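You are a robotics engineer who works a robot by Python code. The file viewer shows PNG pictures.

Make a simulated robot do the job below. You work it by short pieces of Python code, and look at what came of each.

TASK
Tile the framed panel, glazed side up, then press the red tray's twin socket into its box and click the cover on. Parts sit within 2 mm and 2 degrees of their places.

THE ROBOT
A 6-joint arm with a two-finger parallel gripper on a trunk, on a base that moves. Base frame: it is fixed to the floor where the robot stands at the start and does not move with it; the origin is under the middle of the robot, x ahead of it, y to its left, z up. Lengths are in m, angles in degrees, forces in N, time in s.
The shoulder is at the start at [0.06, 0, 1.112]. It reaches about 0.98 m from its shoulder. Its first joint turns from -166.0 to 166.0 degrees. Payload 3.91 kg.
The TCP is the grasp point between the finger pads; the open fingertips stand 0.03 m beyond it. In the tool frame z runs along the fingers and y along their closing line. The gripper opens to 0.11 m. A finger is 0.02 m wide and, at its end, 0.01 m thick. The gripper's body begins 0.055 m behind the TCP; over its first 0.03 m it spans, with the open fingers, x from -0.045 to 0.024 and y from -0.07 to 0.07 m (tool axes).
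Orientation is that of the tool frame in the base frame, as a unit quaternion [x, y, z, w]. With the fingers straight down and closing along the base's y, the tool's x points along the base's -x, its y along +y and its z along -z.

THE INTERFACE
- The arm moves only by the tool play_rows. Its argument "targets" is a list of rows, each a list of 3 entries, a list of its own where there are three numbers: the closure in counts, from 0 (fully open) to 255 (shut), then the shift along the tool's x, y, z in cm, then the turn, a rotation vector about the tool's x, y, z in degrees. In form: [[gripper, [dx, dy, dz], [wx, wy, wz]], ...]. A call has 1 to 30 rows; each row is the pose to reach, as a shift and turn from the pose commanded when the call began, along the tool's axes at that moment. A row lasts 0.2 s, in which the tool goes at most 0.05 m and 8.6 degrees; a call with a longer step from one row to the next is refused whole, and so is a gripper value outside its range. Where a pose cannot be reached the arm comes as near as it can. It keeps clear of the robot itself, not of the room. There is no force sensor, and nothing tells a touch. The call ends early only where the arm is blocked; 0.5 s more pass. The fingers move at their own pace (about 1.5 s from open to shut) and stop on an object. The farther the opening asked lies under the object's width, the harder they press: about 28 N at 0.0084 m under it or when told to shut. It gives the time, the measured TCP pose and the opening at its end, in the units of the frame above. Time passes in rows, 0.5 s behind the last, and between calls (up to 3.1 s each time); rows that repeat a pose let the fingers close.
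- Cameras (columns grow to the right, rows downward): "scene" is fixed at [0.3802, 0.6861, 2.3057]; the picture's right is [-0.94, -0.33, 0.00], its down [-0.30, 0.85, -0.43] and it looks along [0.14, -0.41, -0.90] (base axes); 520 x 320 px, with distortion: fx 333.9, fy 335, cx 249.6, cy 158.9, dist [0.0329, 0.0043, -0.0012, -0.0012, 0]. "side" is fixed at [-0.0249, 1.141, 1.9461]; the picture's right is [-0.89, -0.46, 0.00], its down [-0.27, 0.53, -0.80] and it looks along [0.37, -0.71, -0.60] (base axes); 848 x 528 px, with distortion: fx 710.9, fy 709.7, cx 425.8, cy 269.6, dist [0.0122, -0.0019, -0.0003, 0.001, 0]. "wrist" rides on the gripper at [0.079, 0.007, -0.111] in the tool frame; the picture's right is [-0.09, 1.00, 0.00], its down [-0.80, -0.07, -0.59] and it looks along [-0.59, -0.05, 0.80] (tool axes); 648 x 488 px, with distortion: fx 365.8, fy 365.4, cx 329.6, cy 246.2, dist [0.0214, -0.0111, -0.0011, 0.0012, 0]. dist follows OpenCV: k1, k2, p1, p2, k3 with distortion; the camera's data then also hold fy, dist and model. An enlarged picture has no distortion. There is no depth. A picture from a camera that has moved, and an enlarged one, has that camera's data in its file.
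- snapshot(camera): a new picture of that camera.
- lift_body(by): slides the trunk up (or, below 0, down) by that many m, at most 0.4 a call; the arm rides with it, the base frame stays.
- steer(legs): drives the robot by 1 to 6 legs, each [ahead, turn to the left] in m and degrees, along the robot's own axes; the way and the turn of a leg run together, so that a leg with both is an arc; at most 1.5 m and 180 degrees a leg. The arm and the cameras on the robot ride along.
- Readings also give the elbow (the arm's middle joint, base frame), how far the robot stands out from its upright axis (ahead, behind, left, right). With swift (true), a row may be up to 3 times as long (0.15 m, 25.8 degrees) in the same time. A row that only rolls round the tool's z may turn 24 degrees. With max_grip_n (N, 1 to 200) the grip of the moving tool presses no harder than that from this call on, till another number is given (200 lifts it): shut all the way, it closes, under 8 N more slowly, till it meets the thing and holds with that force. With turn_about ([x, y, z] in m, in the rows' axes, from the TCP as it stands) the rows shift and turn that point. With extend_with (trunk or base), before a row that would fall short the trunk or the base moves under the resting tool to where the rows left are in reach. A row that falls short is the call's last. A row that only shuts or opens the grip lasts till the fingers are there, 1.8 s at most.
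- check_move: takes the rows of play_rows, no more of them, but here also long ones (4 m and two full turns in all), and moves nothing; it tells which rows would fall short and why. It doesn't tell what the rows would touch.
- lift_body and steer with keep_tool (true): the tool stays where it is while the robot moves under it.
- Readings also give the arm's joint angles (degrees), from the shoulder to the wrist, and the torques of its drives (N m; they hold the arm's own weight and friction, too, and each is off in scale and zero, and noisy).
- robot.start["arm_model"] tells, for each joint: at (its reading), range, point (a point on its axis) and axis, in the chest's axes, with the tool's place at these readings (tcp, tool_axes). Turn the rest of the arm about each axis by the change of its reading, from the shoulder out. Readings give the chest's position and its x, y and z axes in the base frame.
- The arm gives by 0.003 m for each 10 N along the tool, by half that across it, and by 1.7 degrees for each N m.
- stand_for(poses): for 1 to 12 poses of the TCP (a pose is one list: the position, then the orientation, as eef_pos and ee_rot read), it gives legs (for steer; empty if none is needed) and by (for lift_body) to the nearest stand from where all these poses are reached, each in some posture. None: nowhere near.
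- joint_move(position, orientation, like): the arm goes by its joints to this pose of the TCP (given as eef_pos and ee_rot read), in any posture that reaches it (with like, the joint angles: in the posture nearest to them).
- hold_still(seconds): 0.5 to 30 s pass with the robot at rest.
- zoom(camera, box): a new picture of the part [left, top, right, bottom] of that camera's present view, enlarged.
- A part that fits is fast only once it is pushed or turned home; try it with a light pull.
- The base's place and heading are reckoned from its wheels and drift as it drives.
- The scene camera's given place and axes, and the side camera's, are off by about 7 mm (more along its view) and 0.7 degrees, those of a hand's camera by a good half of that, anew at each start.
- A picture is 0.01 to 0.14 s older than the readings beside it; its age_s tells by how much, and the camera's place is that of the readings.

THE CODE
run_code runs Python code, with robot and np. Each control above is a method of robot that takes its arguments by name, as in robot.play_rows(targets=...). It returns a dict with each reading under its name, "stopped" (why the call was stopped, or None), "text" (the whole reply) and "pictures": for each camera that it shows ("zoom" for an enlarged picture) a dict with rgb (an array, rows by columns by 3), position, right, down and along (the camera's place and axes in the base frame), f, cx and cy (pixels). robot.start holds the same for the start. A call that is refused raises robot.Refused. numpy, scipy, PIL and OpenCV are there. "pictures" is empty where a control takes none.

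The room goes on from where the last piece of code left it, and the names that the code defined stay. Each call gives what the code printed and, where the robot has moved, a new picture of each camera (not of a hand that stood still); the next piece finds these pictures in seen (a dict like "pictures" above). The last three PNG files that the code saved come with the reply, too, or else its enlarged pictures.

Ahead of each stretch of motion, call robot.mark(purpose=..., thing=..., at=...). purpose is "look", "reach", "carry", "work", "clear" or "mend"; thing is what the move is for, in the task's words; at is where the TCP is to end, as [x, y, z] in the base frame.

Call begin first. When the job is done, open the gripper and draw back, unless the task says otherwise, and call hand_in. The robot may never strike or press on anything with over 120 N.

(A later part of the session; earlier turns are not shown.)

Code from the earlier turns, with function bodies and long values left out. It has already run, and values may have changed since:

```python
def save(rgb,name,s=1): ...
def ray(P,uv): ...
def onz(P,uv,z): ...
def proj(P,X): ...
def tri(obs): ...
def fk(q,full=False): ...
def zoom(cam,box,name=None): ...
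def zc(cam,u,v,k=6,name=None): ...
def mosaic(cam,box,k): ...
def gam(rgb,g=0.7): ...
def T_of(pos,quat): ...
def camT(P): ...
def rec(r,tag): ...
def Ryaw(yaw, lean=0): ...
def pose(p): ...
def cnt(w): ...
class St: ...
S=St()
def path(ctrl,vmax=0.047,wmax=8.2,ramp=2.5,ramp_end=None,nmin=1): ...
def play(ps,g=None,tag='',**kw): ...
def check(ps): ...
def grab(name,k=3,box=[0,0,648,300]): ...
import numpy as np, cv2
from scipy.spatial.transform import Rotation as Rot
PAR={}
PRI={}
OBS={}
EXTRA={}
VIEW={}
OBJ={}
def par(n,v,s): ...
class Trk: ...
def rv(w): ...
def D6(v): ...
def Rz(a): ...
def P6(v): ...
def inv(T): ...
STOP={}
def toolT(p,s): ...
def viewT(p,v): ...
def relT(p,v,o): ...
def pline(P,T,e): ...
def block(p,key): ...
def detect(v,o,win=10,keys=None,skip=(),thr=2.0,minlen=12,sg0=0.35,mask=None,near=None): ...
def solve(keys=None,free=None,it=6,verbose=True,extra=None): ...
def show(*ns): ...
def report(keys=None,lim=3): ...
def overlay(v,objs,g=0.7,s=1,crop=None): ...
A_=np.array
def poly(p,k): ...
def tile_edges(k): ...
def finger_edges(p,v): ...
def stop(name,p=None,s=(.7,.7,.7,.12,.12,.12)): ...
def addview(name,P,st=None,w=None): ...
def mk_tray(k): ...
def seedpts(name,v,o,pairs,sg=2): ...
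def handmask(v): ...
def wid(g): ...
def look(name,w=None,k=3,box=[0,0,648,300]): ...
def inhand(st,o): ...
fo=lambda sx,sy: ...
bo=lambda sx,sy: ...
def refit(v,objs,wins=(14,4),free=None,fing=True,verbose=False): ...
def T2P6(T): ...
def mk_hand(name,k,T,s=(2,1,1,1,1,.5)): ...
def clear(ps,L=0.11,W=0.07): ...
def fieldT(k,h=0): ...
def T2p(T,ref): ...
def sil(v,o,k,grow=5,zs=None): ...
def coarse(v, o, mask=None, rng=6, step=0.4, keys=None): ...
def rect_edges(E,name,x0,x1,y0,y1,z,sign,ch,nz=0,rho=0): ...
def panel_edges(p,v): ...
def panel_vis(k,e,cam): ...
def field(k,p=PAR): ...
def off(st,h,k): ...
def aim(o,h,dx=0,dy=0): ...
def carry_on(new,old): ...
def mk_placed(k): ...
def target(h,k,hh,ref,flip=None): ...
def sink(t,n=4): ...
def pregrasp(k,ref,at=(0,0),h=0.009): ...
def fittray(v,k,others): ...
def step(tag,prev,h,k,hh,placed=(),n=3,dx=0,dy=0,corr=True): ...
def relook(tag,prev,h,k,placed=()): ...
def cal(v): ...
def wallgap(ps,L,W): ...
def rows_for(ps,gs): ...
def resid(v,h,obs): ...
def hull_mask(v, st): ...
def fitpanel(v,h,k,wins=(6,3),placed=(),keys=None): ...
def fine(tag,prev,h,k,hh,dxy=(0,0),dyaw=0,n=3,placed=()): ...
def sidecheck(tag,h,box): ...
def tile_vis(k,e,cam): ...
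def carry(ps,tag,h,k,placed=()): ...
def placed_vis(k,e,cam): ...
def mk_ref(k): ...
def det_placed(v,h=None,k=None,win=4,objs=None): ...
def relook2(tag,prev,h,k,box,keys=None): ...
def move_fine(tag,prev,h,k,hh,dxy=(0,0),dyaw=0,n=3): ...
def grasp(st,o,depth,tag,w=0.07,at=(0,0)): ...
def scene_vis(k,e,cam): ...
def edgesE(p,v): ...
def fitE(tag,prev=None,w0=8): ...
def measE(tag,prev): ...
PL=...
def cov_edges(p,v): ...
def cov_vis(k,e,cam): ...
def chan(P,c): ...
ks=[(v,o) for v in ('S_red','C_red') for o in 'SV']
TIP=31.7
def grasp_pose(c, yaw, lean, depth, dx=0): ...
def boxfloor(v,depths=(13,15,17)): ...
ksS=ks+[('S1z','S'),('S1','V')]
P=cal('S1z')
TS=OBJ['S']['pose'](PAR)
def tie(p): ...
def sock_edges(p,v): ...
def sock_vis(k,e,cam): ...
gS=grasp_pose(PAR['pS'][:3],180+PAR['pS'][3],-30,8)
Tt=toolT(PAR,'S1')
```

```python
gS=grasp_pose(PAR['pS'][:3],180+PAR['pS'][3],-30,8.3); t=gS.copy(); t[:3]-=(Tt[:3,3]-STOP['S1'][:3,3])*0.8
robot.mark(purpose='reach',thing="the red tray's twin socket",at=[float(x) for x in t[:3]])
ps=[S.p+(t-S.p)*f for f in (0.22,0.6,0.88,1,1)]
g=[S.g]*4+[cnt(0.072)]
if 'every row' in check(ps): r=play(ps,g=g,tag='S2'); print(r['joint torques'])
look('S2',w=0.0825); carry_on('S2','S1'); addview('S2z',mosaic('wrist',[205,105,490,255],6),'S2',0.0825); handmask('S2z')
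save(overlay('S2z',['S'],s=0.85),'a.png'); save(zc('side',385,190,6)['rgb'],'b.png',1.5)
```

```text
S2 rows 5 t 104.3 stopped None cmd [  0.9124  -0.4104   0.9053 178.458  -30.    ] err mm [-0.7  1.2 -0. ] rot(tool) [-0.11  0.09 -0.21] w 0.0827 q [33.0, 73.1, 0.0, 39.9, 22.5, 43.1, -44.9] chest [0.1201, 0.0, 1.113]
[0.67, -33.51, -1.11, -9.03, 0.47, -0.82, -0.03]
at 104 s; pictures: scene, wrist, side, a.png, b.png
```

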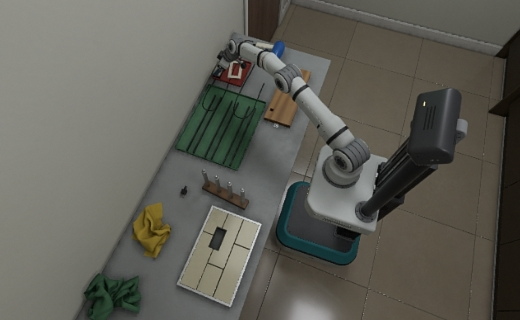

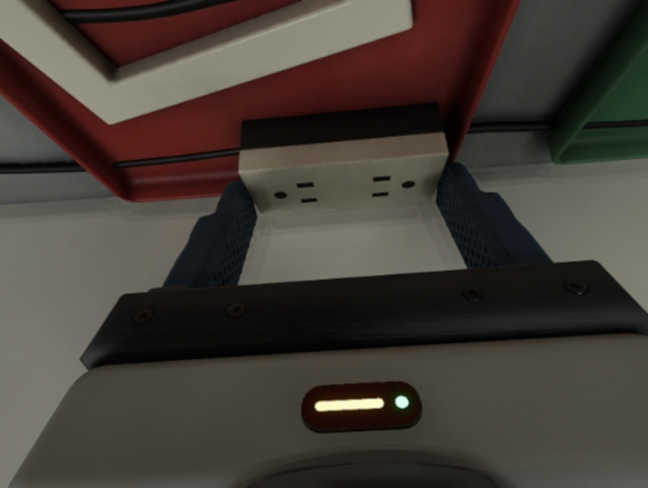

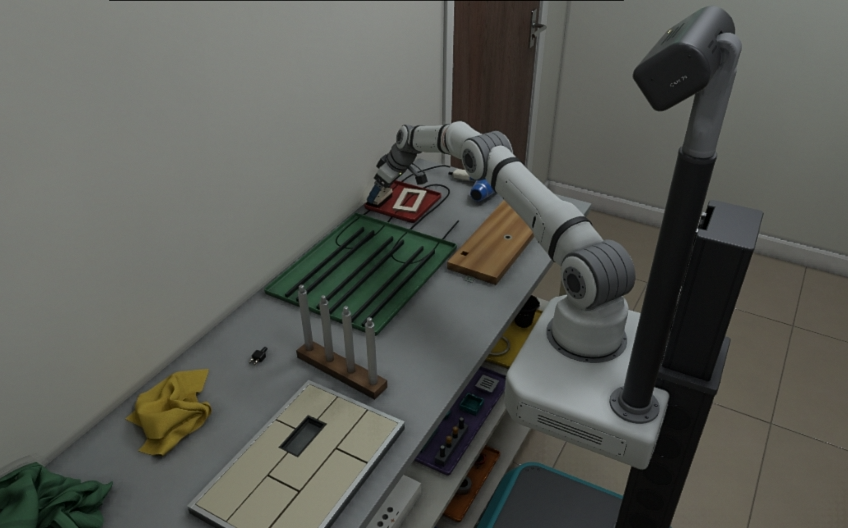

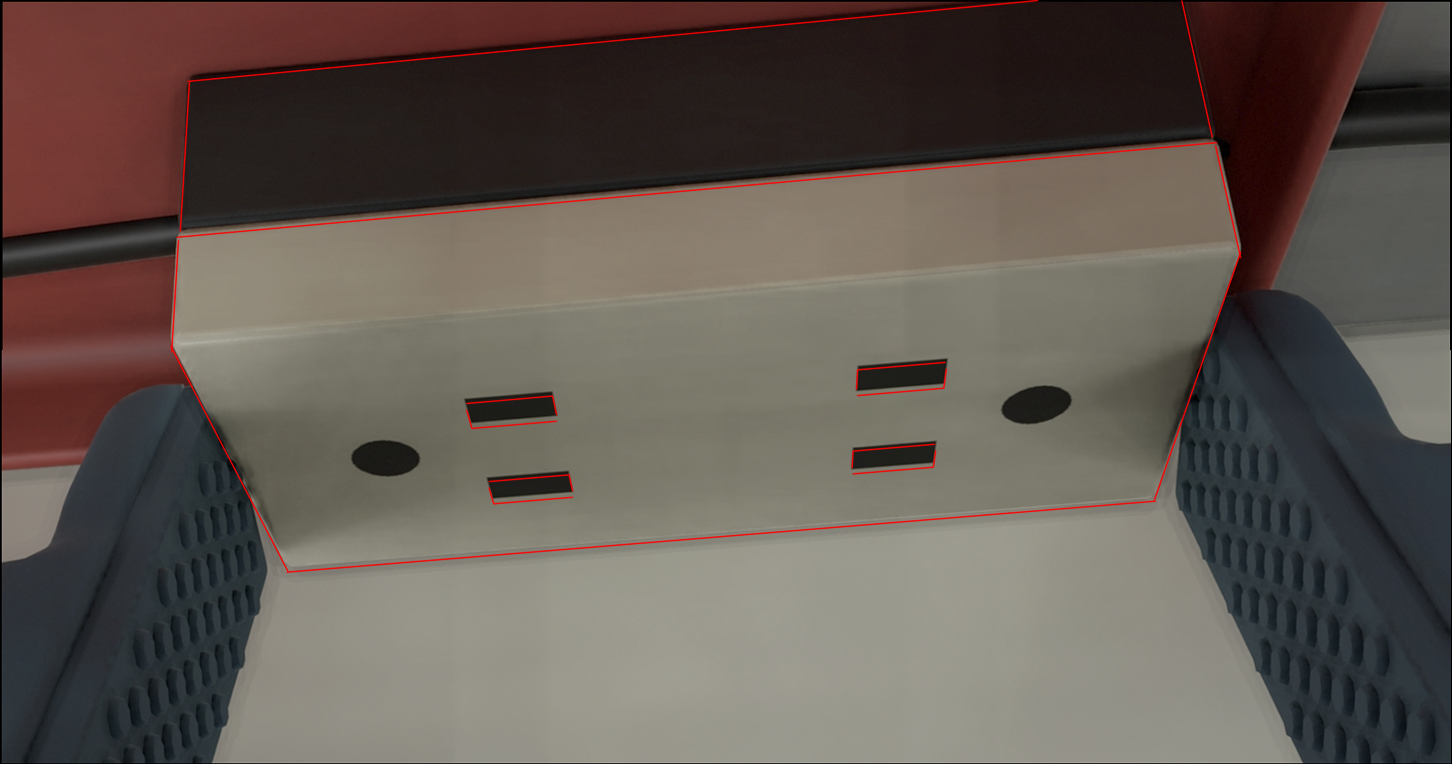

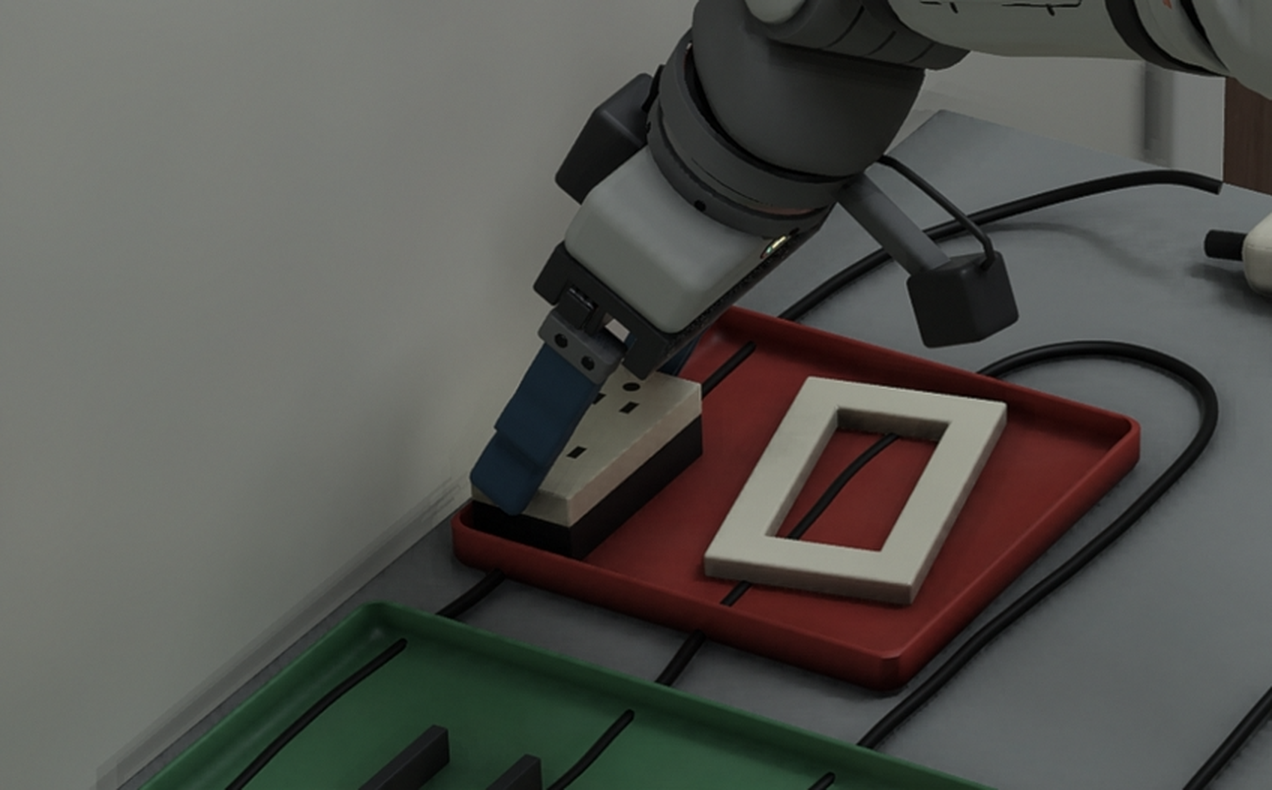

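```python
SB=[220,90,470,225]
addview('S2z',mosaic('wrist',SB,6),'S2',0.0825); handmask('S2z')
for w in (12,5):
    OBS[('S2z','S')]=detect('S2z','S',win=w,thr=0.6,sg0=0.5,minlen=8); OBS[('S2','V')]=detect('S2','V',win=w*0.6,thr=1)
    solve([('S2z','S'),('S2','V')],free=['tool_S2'],extra=[])
report([('S2z','S'),('S2','V')],2); show('tool_S2')
ksS+=[('S2z','S'),('S2','V')]
solve(ksS,free=['sdim','pS','cdim','pV','tool_S1','tool_S2','slot','sbev'],extra=['tie']); show('sdim','pS','cdim','pV','tool_S1','tool_S2','slot','sbev'); report(ksS,2)
Th=inhand('S2','S'); print((Th[:3,3]*1e3).round(2)); print('lowest corner in socket frame',(inv(Th)@np.array([0.01,0,TIP*1e-3,1]))[:3]*1e3)
save(overlay('S2z',['S'],s=0.95),'a.png')
```

```text
chi2/n 0.83 n 64 params 6
chi2/n 0.83 n 64 params 6
('S2z', 'S') 25 rms 0.8 {'sw0': [0.3, 1.4]}
('S2', 'V') 7 rms 1.8 {'ct1': [0.6, 1.0], 'ob0': [1.0, 0.6], 'ob1': [-0.6, -1.1]}
tool_S2 [ 0.5  -0.3  -0.01  0.03  0.12 -0.12] +- [0.02 0.02 0.03 0.04 0.03 0.02]
chi2/n 0.37 n 198 params 42
sdim [37.74 83.88 10.97 37.72 83.78 27.89] +- [0.12 0.13 0.06 0.15 0.14 0.13]
pS [ 922.15 -410.85  880.9    -1.59    0.      0.  ] +- [0.16 0.2  0.18 0.06 0.   0.  ]
cdim [ 70.04 119.92   6.84  39.08  84.94] +- [0.12 0.17 0.04 0.12 0.13]
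pV [ 842.21 -449.87  861.65   12.07    0.      0.  ] +- [0.13 0.21 0.17 0.05 0.   0.  ]
tool_S1 [ 0.92 -0.27 -0.12 -0.03  0.18  0.02] +- [0.1  0.21 0.26 0.06 0.06 0.05]
tool_S2 [ 0.51 -0.29 -0.07 -0.03  0.12 -0.12] +- [0.08 0.2  0.23 0.05 0.05 0.05]
slot [ 6.32 16.38  2.91  7.28  0.54] +- [0.02 0.02 0.15 0.03 0.1 ]
sbev [0.75 0.92] +- [0.16 0.2 ]
('S_red', 'S') 7 rms 0.6 {}
('S_red', 'V') 12 rms 0.7 {}
('C_red', 'S') 6 rms 0.4 {}
('C_red', 'V') 10 rms 1.0 {'cb3': [-0.7, -0.9], 'ob1': [-1.1, -1.0]}
('S1z', 'S') 25 rms 0.4 {}
('S1', 'V') 6 rms 1.0 {}
('S2z', 'S') 25 rms 0.5 {}
('S2', 'V') 7 rms 1.3 {'ou1': [0.4, 0.7], 'ob0': [0.8, 0.5], 'ob1': [-0.7, -0.9]}
[ 3.23  0.05 26.11]
lowest corner in socket frame [-3.0874 -0.066  -8.2194]
at 104 s; pictures: a.png
```

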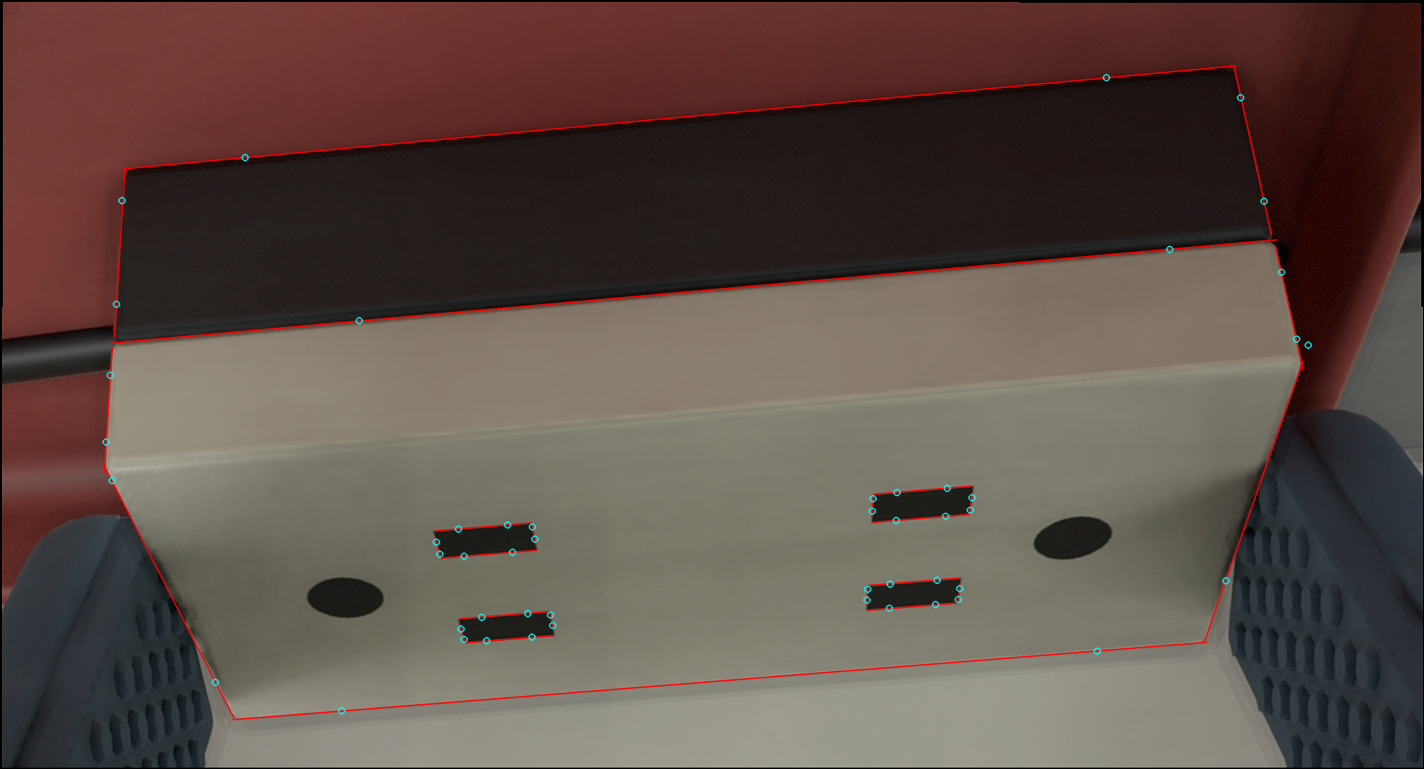

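```python
par('hSh',np.zeros(6),[1,1,1,1,2,1]); OBJ['Sh']=dict(hand=True,pose=lambda p,T=Th.copy():T@D6(p['hSh']),edges=sock_edges,vis=sock_vis,T0=Th.copy())
def boxT(p=PAR): return P6(p['pP'])@D6([p['box'][0],p['box'][1],p['box'][5],0,0,0])
def T2q(T):
    # tool pose -> [x,y,z,yaw,lean], dropping any roll about the horizontal
    y=T[:3,1]; yaw=np.degrees(np.arctan2(y[0],-y[1]))%360; R=Ryaw(yaw,0).T@T[:3,:3]
    return np.r_[T[:3,3],yaw,np.degrees(np.arctan2(R[0,2],R[2,2]))]
def tool_for(o,dz,dxy=(0,0),dyaw=0): return T2q(boxT()@D6([dxy[0],dxy[1],dz,0,0,dyaw])@inv(OBJ[o]['pose'](PAR)))
HS=PAR['sdim'][5]
hov=tool_for('Sh',HS+10); print(hov.round(4), tool_for('Sh',11).round(4))
p0=S.p.copy()
ctrl=[p0+[-0.002,-0.001,0.035,0,0],p0+[-0.03,0.01,0.11,0,0],[0.74,-0.08,1.14,178,-30],[0.62,0.27,1.22,178,-30],[hov[0],hov[1]-0.005,1.15,hov[3],hov[4]],hov+[0,0,0.05,0,0],hov]
ps=path(ctrl,vmax=0.049,ramp=3); print(len(ps),clear(ps,0.04,0.1),clear(ps-[0,0,0.025,0,0],0.06,0.1),wallgap(ps,0.04,0.1)); print(ps.round(3))
```

```text
[  0.5905   0.4393   0.9332 178.014  -29.9089] [  0.5905   0.4393   0.9063 178.014  -29.9089]
28 (0.093, array([  0.608,   0.345,   1.177, 178.007, -29.954])) (0.066, array([  0.611,   0.33 ,   1.157, 178.006, -29.96 ])) 0.016
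[[  0.912  -0.41    0.913 178.458 -30.   ]
 [  0.907  -0.408   0.937 178.456 -30.   ]
 [  0.894  -0.395   0.972 178.441 -30.   ]
 [  0.875  -0.366   1.004 178.404 -30.   ]
 [  0.856  -0.331   1.03  178.356 -30.   ]
 [  0.837  -0.292   1.051 178.304 -30.   ]
 [  0.818  -0.252   1.069 178.252 -30.   ]
 [  0.8    -0.211   1.086 178.203 -30.   ]
 [  0.782  -0.17    1.101 178.158 -30.   ]
 [  0.765  -0.128   1.116 178.118 -30.   ]
 [  0.748  -0.085   1.13  178.083 -30.   ]
 [  0.731  -0.042   1.142 178.056 -30.   ]
 [  0.715   0.001   1.154 178.035 -30.   ]
 [  0.699   0.045   1.165 178.02  -29.999]
 [  0.683   0.089   1.175 178.01  -29.998]
 [  0.668   0.134   1.184 178.004 -29.996]
 [  0.653   0.179   1.191 178.002 -29.993]
 [  0.639   0.224   1.194 178.002 -29.987]
 [  0.626   0.27    1.194 178.003 -29.978]
 [  0.614   0.316   1.188 178.005 -29.965]
 [  0.605   0.36    1.171 178.008 -29.948]
 [  0.598   0.395   1.14  178.011 -29.931]
 [  0.594   0.418   1.098 178.012 -29.919]
 [  0.592   0.43    1.052 178.013 -29.913]
 [  0.591   0.437   1.005 178.014 -29.91 ]
 [  0.59    0.439   0.965 178.014 -29.909]
 [  0.59    0.439   0.941 178.014 -29.909]
 [  0.59    0.439   0.933 178.014 -29.909]]
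at 104 s; pictures: none, as the robot has not moved
```

```python
robot.mark(purpose='carry',thing="the twin socket to its box",at=[float(x) for x in tool_for('Sh',11)[:3]])
if 'every row' in check(ps): r=play(ps,tag='S3'); print(r['joint torques'])
look('S3',w=0.0825); addview('S3z',mosaic('wrist',[200,40,490,225],6),'S3',0.0825); handmask('S3z')
addview('S3s',mosaic('side',[240,380,370,470],6),'S3')
save(overlay('S3',['P','Sh'],s=0.75),'a.png'); save(overlay('S3z',['P','Sh'],s=0.85),'b.png'); save(overlay('S3s',['P','Sh'],s=1.6),'c.png')
```

```text
S3 rows 28 t 110.5 stopped None cmd [  0.5905   0.4393   0.9332 178.014  -29.9089] err mm [-2.2  1.3 -0.6] rot(tool) [-0.05 -0.11  0.04] w 0.0827 q [-55.3, 41.2, 0.0, 103.1, -55.7, 30.5, 105.2] chest [0.1199, 0.0001, 1.113]
[0.82, -24.5, -1.24, -6.06, -0.01, 0.02, -0.05]
at 110 s; pictures: scene, wrist, side, a.png, b.png, c.png
```

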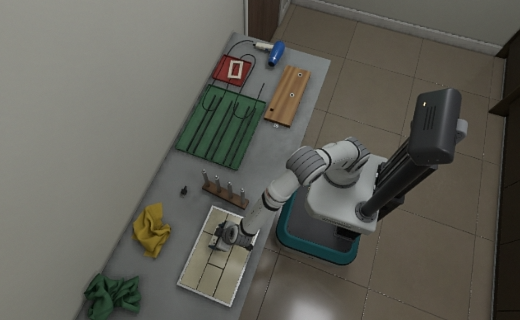

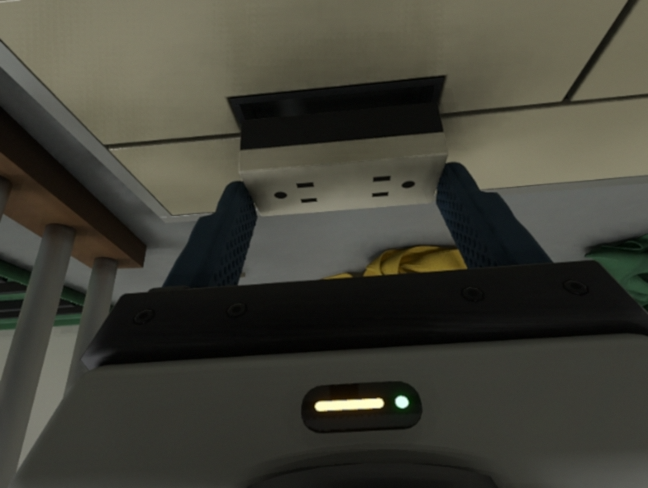

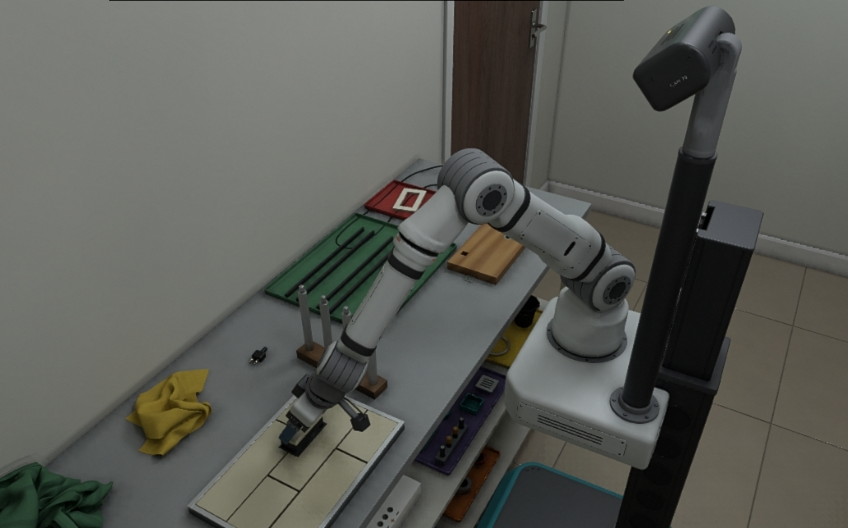

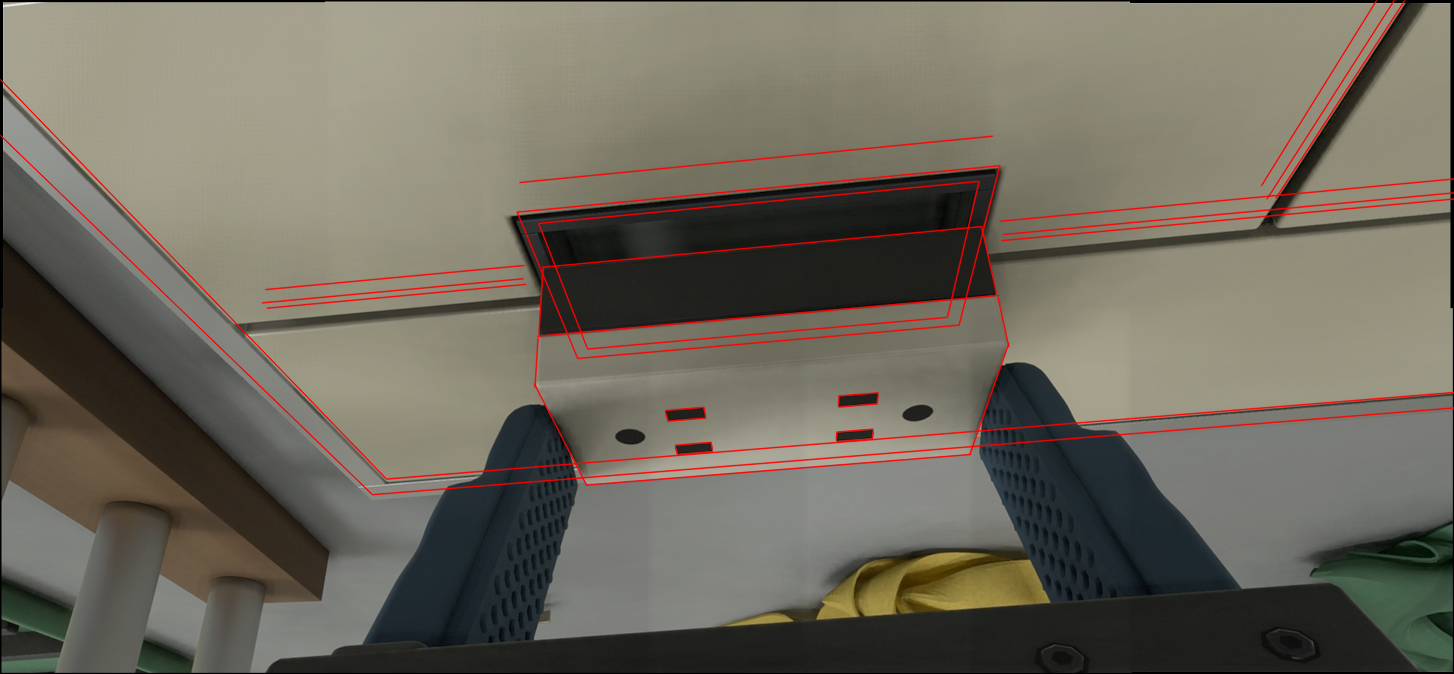

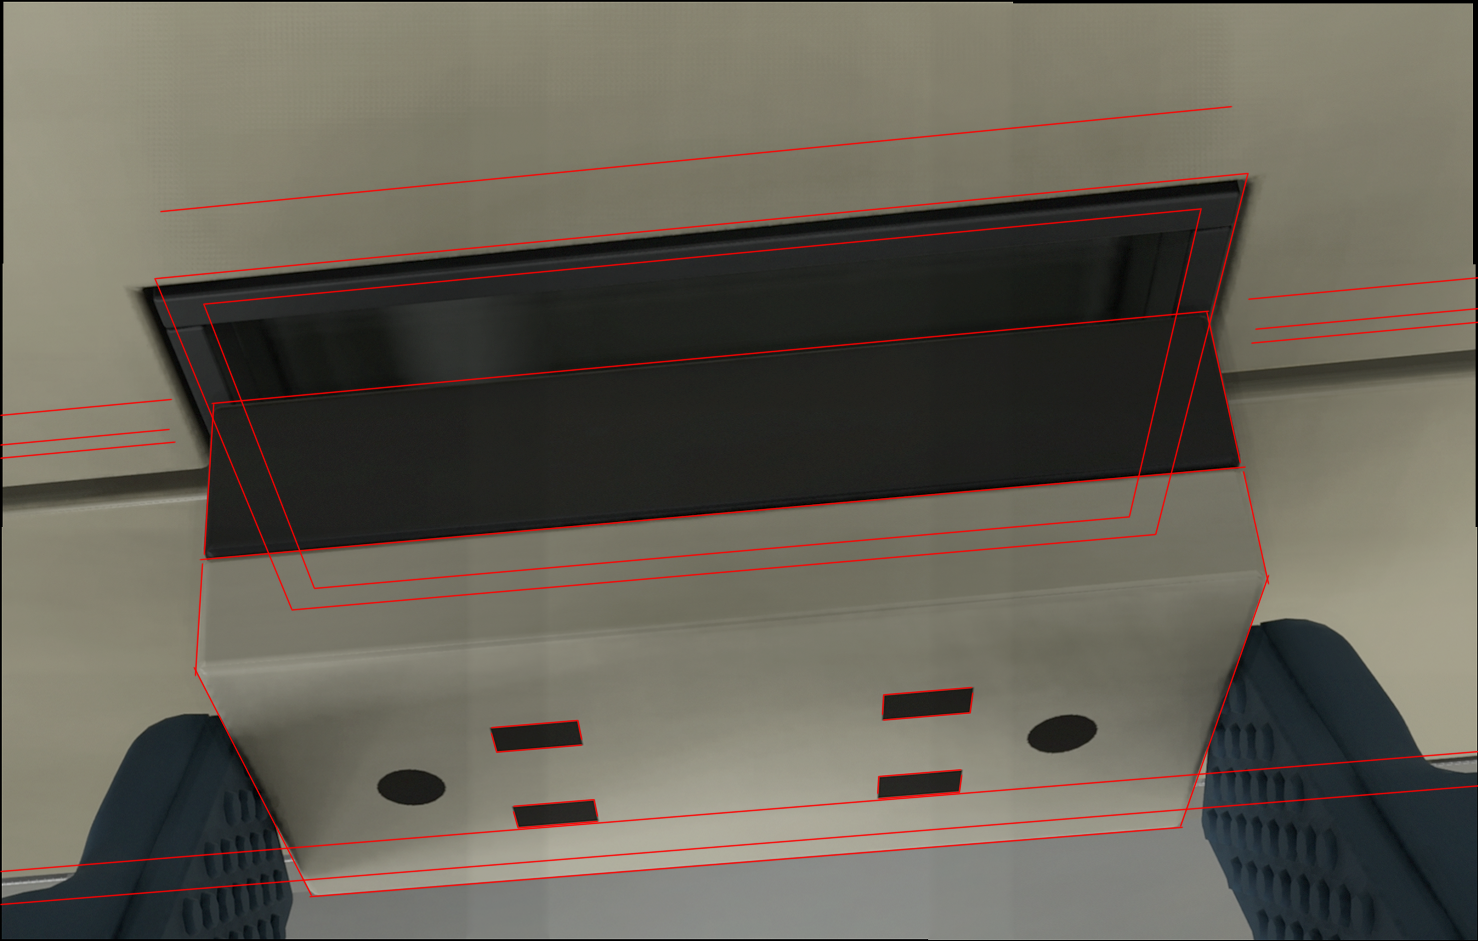

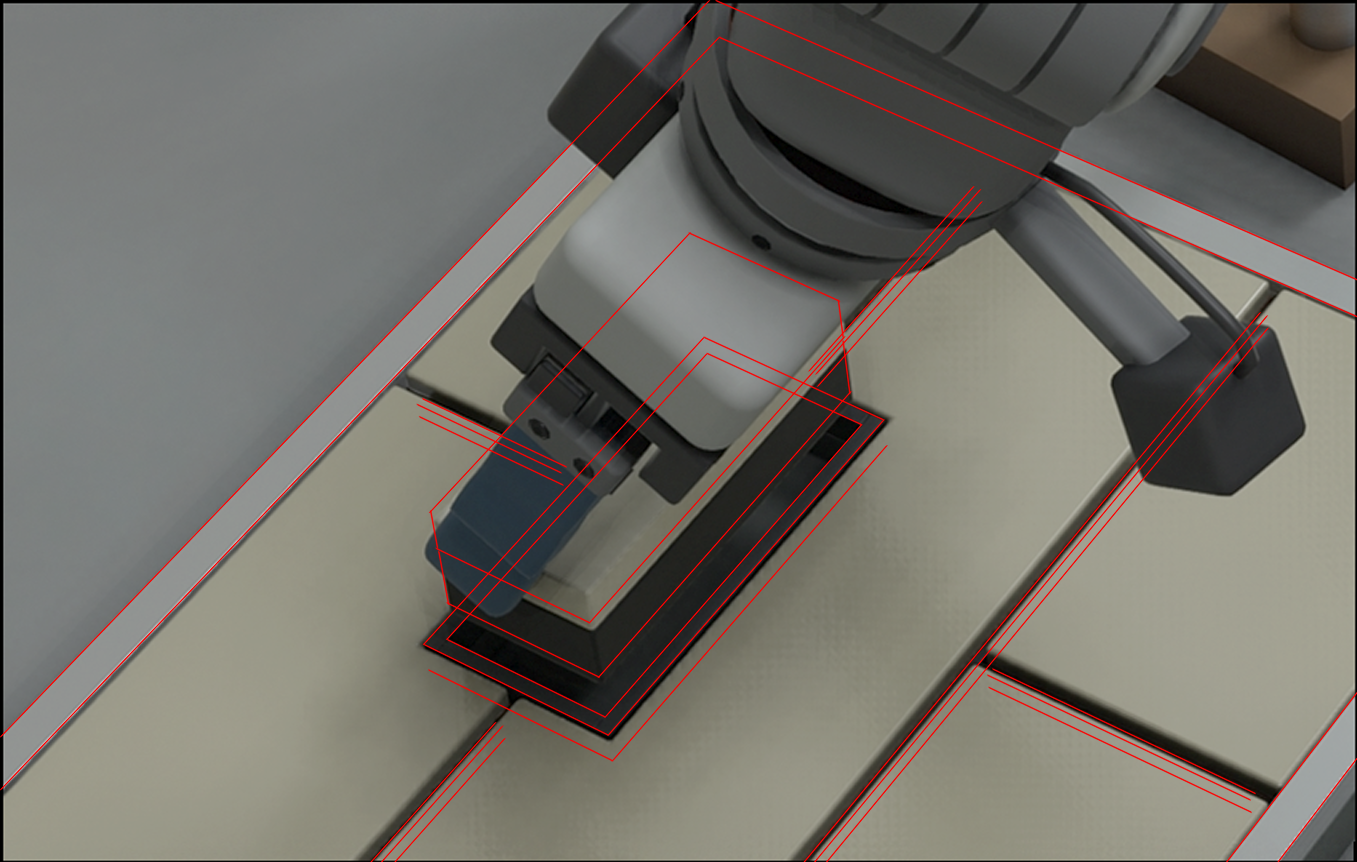

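```python
def boost(v,crop,top=70,s=2,objs=None):
    P=VIEW[v]; keep=P['rgb']; P['rgb']=(np.clip(keep/float(top),0,1)*255).astype(np.uint8)
    try: im=overlay(v,objs or [],g=1,s=s,crop=crop)
    finally: P['rgb']=keep
    return im
def sockmask(v,o='Sh',grow=4):
    W,L=PAR['sdim'][:2]; return sil(v,o,[(-W/2,-L/2),(W/2,-L/2),(W/2,L/2),(-W/2,L/2)],grow=grow,zs=(0,-HS))
def fit_tiles(v,m,wins,st,extra_keys=()):
    for w in wins:
        for o in PL: OBS[(v,o)]=detect(v,o,win=w,thr=1.0,mask=m)
        solve([(v,o) for o in PL]+list(extra_keys),free=[st],extra=[])
PRI['tool_S3'][1][:]=[1.2,1.2,1.2,.15,.15,.15]
m=VIEW['S3']['mask']|sockmask('S3')
fit_tiles('S3',m,(12,5),'tool_S3'); show('tool_S3'); report([('S3',o) for o in PL],1.5)
save(overlay('S3',PL,s=0.75),'a.png')
save(np.hstack([boost('S3z',(140,300,440,560),45,2.4),boost('S3z',(1250,180,1550,440),45,2.4)]),'b.png')
OBJ['X']=dict(pose=OBJ['P']['pose'],edges=lambda p,v:{k:e for k,e in panel_edges(p,v).items() if k[:2] in('xt','xi','xu','xj')},vis=panel_vis)
save(np.hstack([boost('S3z',(140,300,440,560),45,2.4,['X','Dp','Bp','Sh']),boost('S3z',(1250,180,1550,440),45,2.4,['X','Dp','Fp','Sh'])]),'c.png')
```

```text
chi2/n 0.19 n 16 params 6
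chi2/n 0.26 n 18 params 6
tool_S3 [ 1.67  0.4   0.16 -0.1  -0.08  0.07] +- [0.04 0.09 0.05 0.05 0.03 0.02]
('S3', 'Ap') 1 rms 0.2 {}
('S3', 'Bp') 2 rms 0.4 {}
('S3', 'Dp') 5 rms 0.7 {}
('S3', 'Fp') 1 rms 0.3 {}
at 110 s; pictures: a.png, b.png, c.png
```

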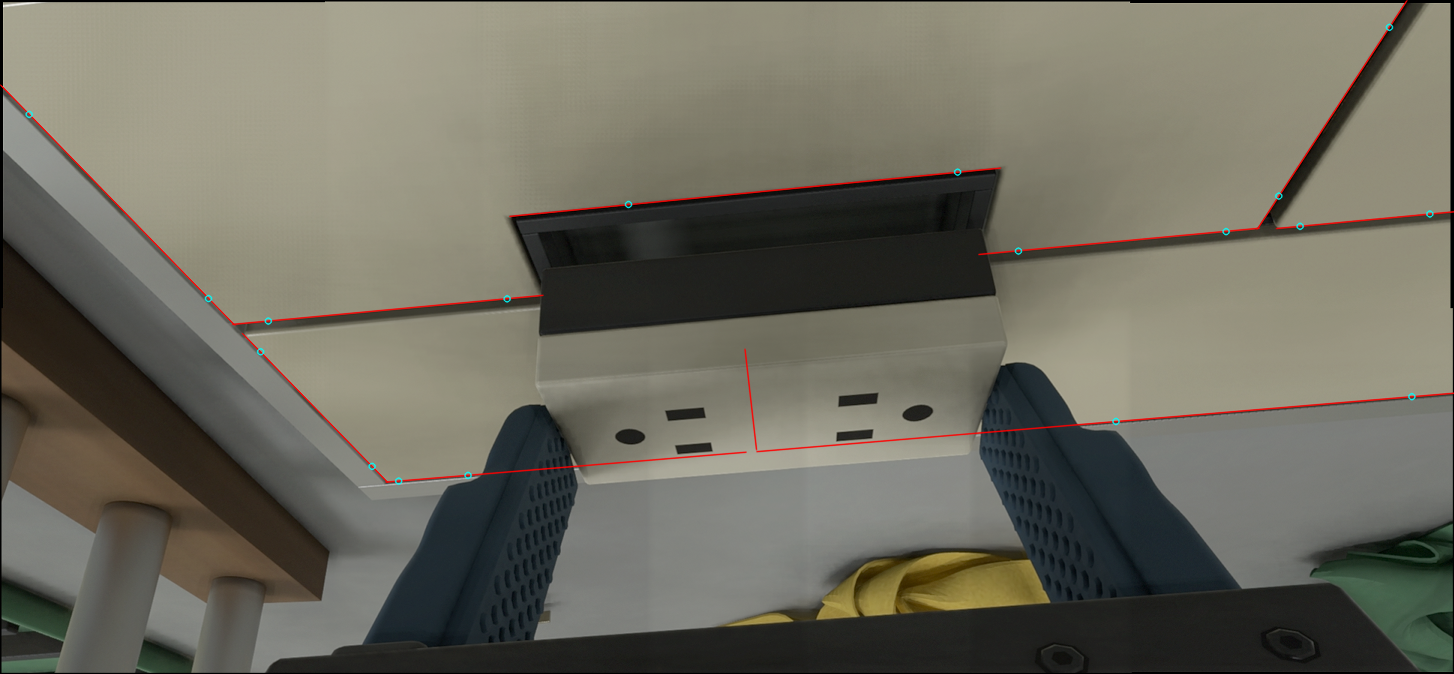

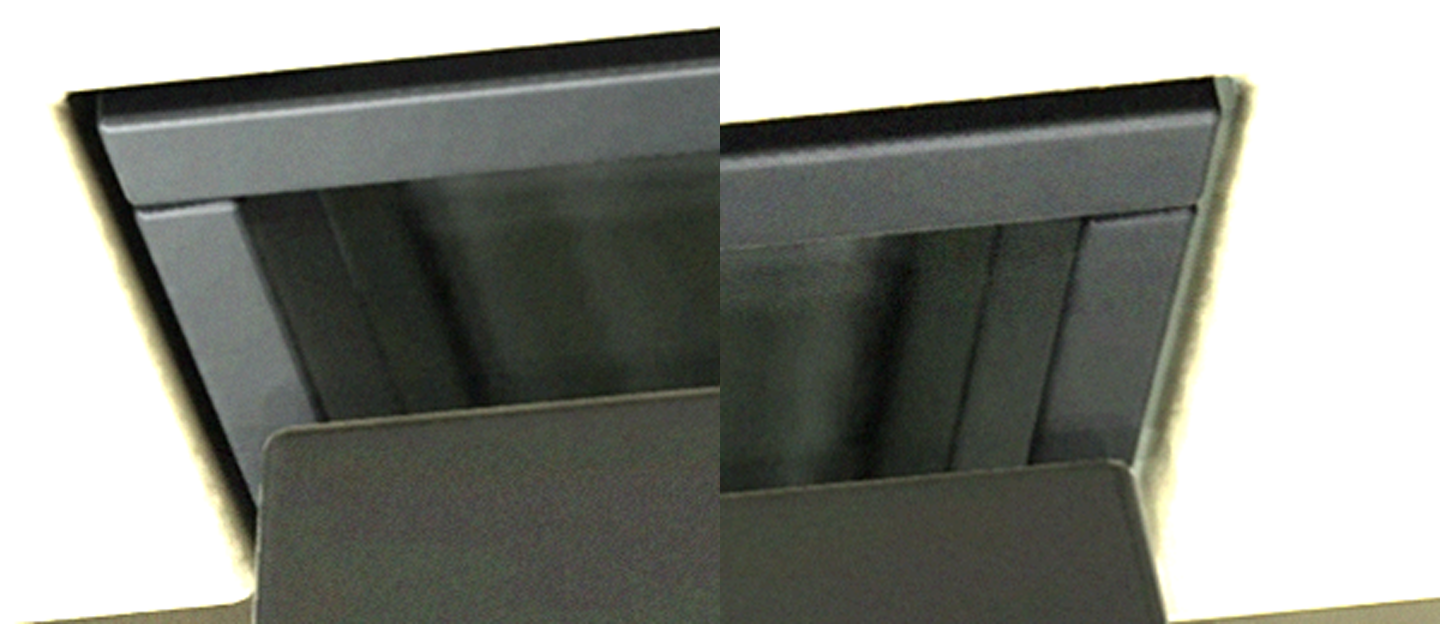

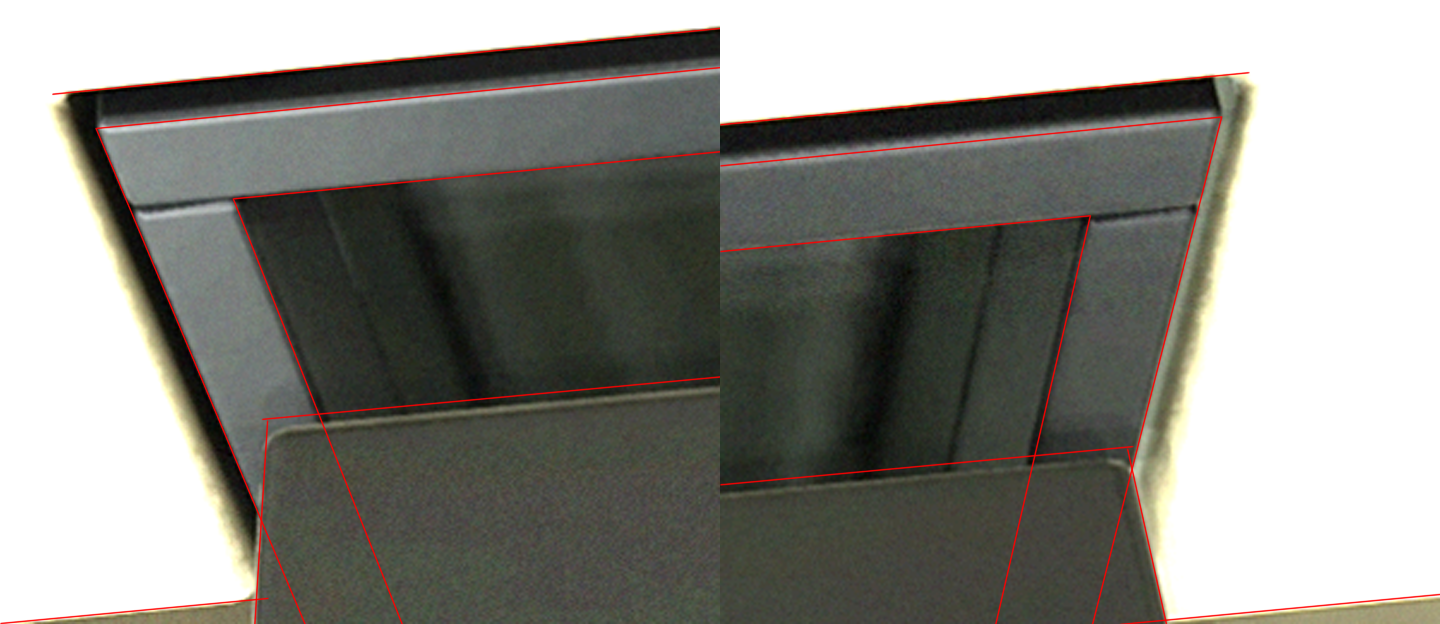

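```python
def offs(st,o):
    T=inv(boxT())@toolT(PAR,st)@OBJ[o]['pose'](PAR); w=Rot.from_matrix(T[:3,:3]).as_rotvec(degrees=True)
    return np.r_[T[:3,3]*1e3,w]
def fit_sh(v,win=5,free=('hSh',)):
    keys=[k for k in sock_edges(PAR,v) if k[:2] in('kt','kb','sm','sw','st')]
    ob=detect(v,'Sh',win=win,thr=0.5,sg0=0.5,minlen=8,keys=[k for k in keys if k[:2] in('kt','kb','sm') or k=='st1'])
    OBS[(v,'Sh')]=ob; solve([(v,'Sh')],free=list(free),extra=[]); show('hSh'); report([(v,'Sh')],2)
fit_sh('S3z'); print('free in-hand',offs('S3','Sh').round(2))
h_free=PAR['hSh'].copy(); PAR['hSh'][:]=0; print('as picked',offs('S3','Sh').round(2), 'res', {k:v for k,v in resid('S3z','Sh',OBS[('S3z','Sh')]).items()})
OBS[('S3z','X')]=detect('S3z','X',win=4,thr=0.25,sg0=0.6,mask=sockmask('S3z',grow=6),keys=['xi0','xi2','xi3','xj0','xj2']); print(resid('S3z','X',OBS[('S3z','X')]))
save(boost('S3s',(250,190,580,480),110,4,['X','Sh']),'a.png'); save(boost('S3s',(250,190,580,480),110,4),'b.png')
```

```text
chi2/n 0.14 n 36 params 6
hSh [-0.03  0.    0.01 -0.    0.1  -0.01] +- [0.12 0.02 0.08 0.1  0.09 0.14]
('S3z', 'Sh') 18 rms 0.4 {}
free in-hand [-1.37  0.46 36.94  0.14  0.02 -0.02]
as picked [-1.34  0.46 36.94  0.14 -0.08 -0.01] res {'st1': [-0.6, -0.5], 'sm3': [0.2, 0.4], 'kt00': [-0.2, -0.2], 'kt01': [-0.1, -0.1], 'kb02': [-0.0, 0.0], 'kb03': [-0.2, -0.2], 'kt10': [-0.2, -0.3], 'kt11': [-0.6, -0.6], 'kb12': [0.1, 0.1], 'kb13': [-0.3, -0.3], 'kt21': [-0.6, -0.6], 'kt22': [-0.2, -0.2], 'kb20': [-0.1, -0.1], 'kb23': [-0.3, -0.3], 'kt31': [-0.1, -0.2], 'kt32': [-0.1, -0.1], 'kb30': [-0.0, -0.1], 'kb33': [-0.2, -0.2]}
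{'xj0': [-2.1, -2.0], 'xj2': [-0.9, -0.0]}
at 110 s; pictures: a.png, b.png
```

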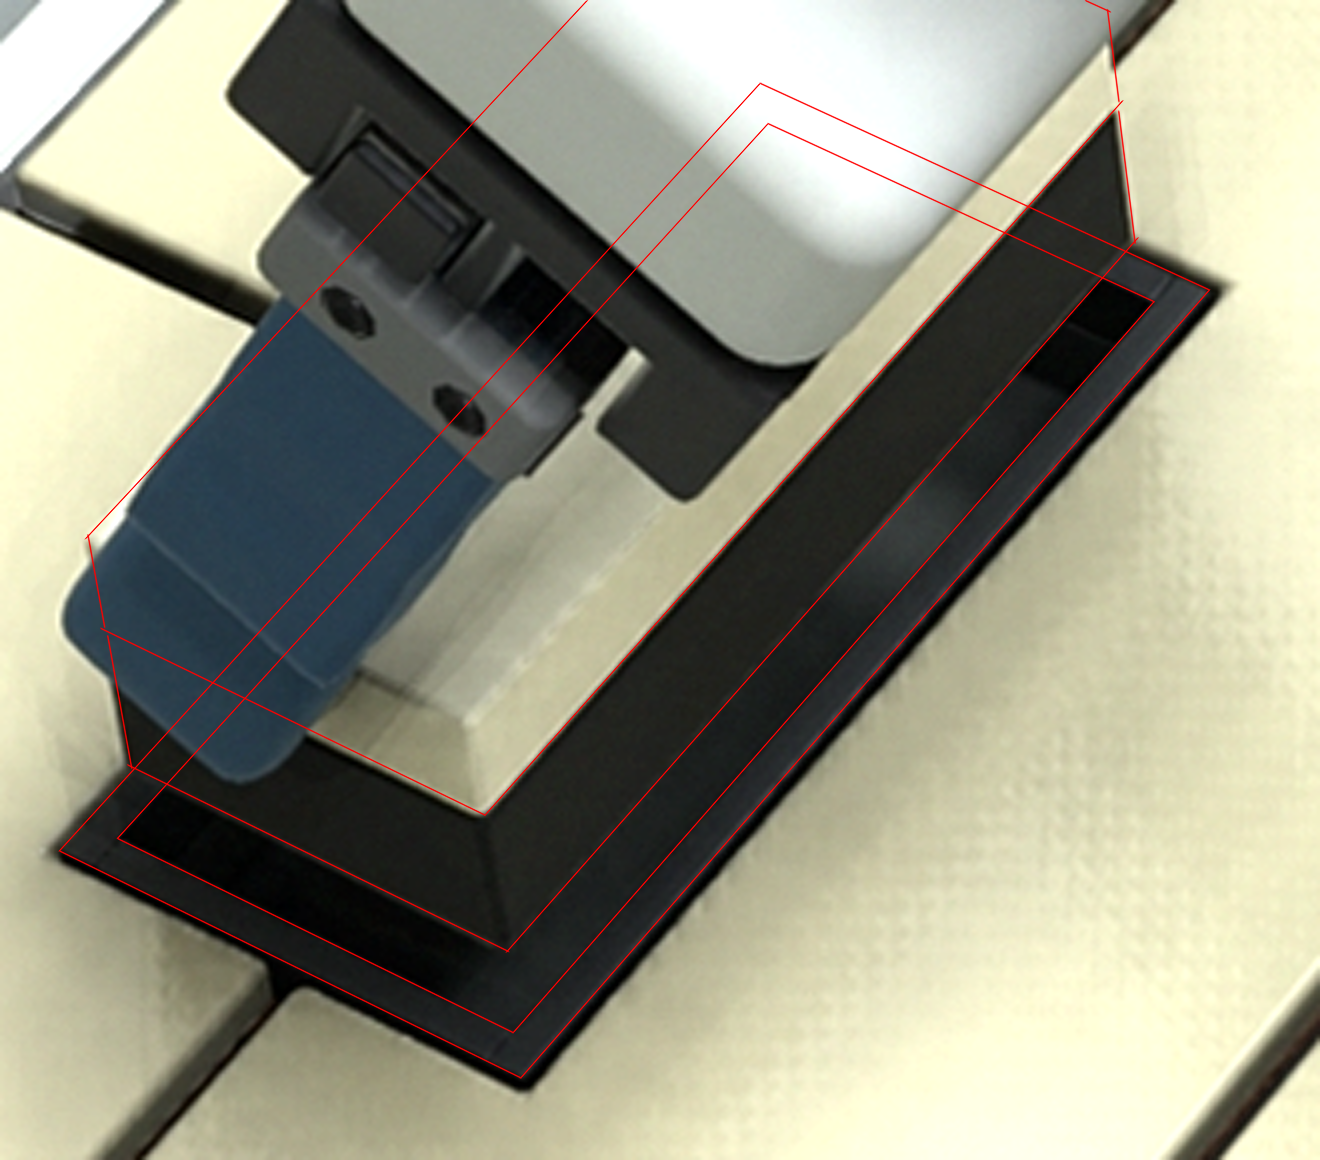

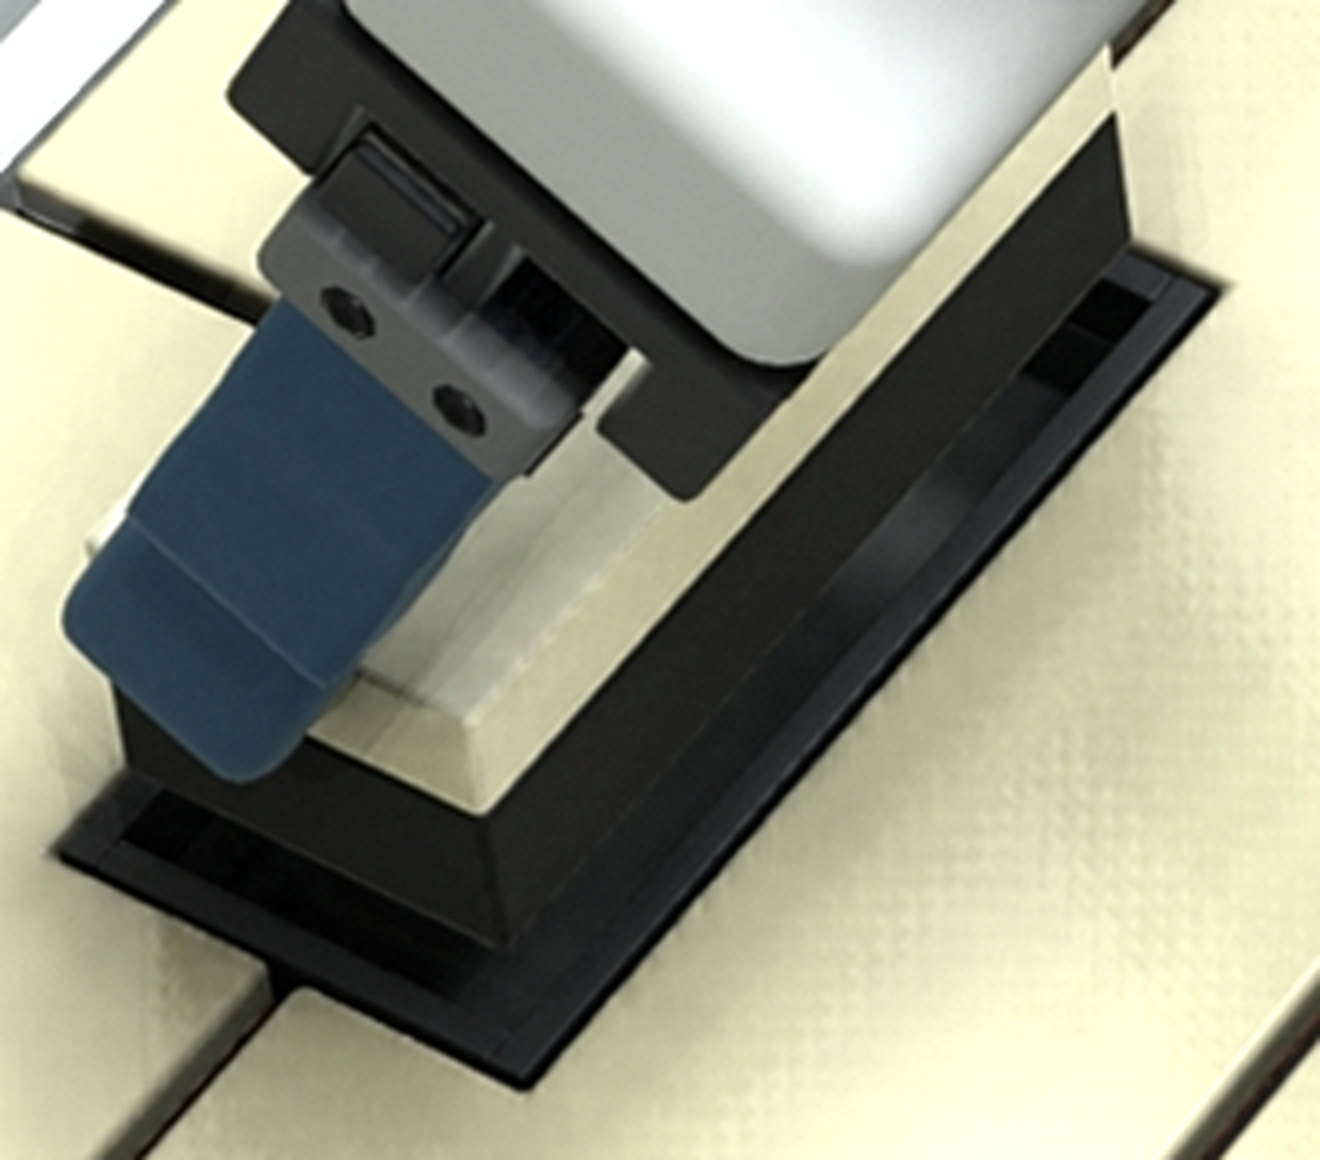

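```python
PAR['hSh'][:]=h_free*0.5; HS=27.6; PAR['sdim'][5]=HS
def step_to(st,o,z,dxy=(0,0),gain=1.0,dyaw=True):
    of=offs(st,o); t=S.p.copy(); t[:3]+=boxT()[:3,:3]@np.array([(dxy[0]-of[0])*gain,(dxy[1]-of[1])*gain,z-of[2]])*1e-3
    if dyaw: t[3]-=of[5]
    return t
t=step_to('S3','Sh',HS+1.8,gain=0.9); z0=S.p[2]
robot.mark(purpose='carry',thing="the twin socket to its box",at=[float(x) for x in tool_for('Sh',11)[:3]])
r=play([np.r_[t[:2],z0+(t[2]-z0)*f,t[3:]] for f in (.3,.72,1)],tag='S4'); print(r['joint torques'])
def look_s(tag,prev,wins=(8,4),o='Sh'):
    look(tag,w=0.0825); PRI['tool_'+tag][1][:]=[1.5,1.5,1.5,.2,.2,.2]; carry_on(tag,prev)
    addview(tag+'z',mosaic('wrist',[200,70,490,225],6),tag,0.0825); handmask(tag+'z'); addview(tag+'s',mosaic('side',[240,380,370,470],6),tag)
    m=VIEW[tag]['mask']|sockmask(tag,o)
    fit_tiles(tag,m,wins,'tool_'+tag); show('tool_'+tag); report([(tag,o_) for o_ in PL],2)
look_s('S4','S3'); fit_sh('S4z'); print('offset',offs('S4','Sh').round(2))
save(overlay('S4',PL,s=0.75),'a.png')
save(np.hstack([boost('S4z',(120,180,420,440),45,2.4,['X','Sh']),boost('S4z',(1270,60,1570,320),45,2.4,['X','Sh'])]),'b.png')
save(boost('S4s',(250,190,580,480),110,3.4,['X','Sh']),'c.png')
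```

```text
S4 rows 3 t 111.6 stopped None cmd [  0.5917   0.4389   0.9256 178.0331 -29.9089] err mm [-2.3  1.3 -0.2] rot(tool) [-0.01 -0.11  0.17] w 0.0827 q [-55.2, 41.9, 0.0, 103.0, -56.7, 30.1, 106.2] chest [0.1199, 0.0002, 1.113]
[0.45, -23.98, -1.61, -6.7, -0.04, -0.22, 0.02]
chi2/n 0.30 n 18 params 6
chi2/n 0.30 n 18 params 6
tool_S4 [ 1.32  0.55 -0.93 -0.1  -0.1   0.13] +- [0.04 0.09 0.05 0.05 0.03 0.02]
('S4', 'Ap') 1 rms 0.1 {}
('S4', 'Bp') 2 rms 0.4 {}
('S4', 'Dp') 5 rms 0.7 {}
('S4', 'Fp') 1 rms 0.3 {}
chi2/n 0.32 n 36 params 6
hSh [ 0.01  0.01 -0.01 -0.06 -0.07 -0.05] +- [0.12 0.02 0.08 0.1  0.1  0.14]
('S4z', 'Sh') 18 rms 0.9 {'st1': [2.4, 0.0]}
offset [-0.33  0.2  30.51  0.11 -0.16 -0.1 ]
at 112 s; pictures: scene, wrist, side, a.png, b.png, c.png
```

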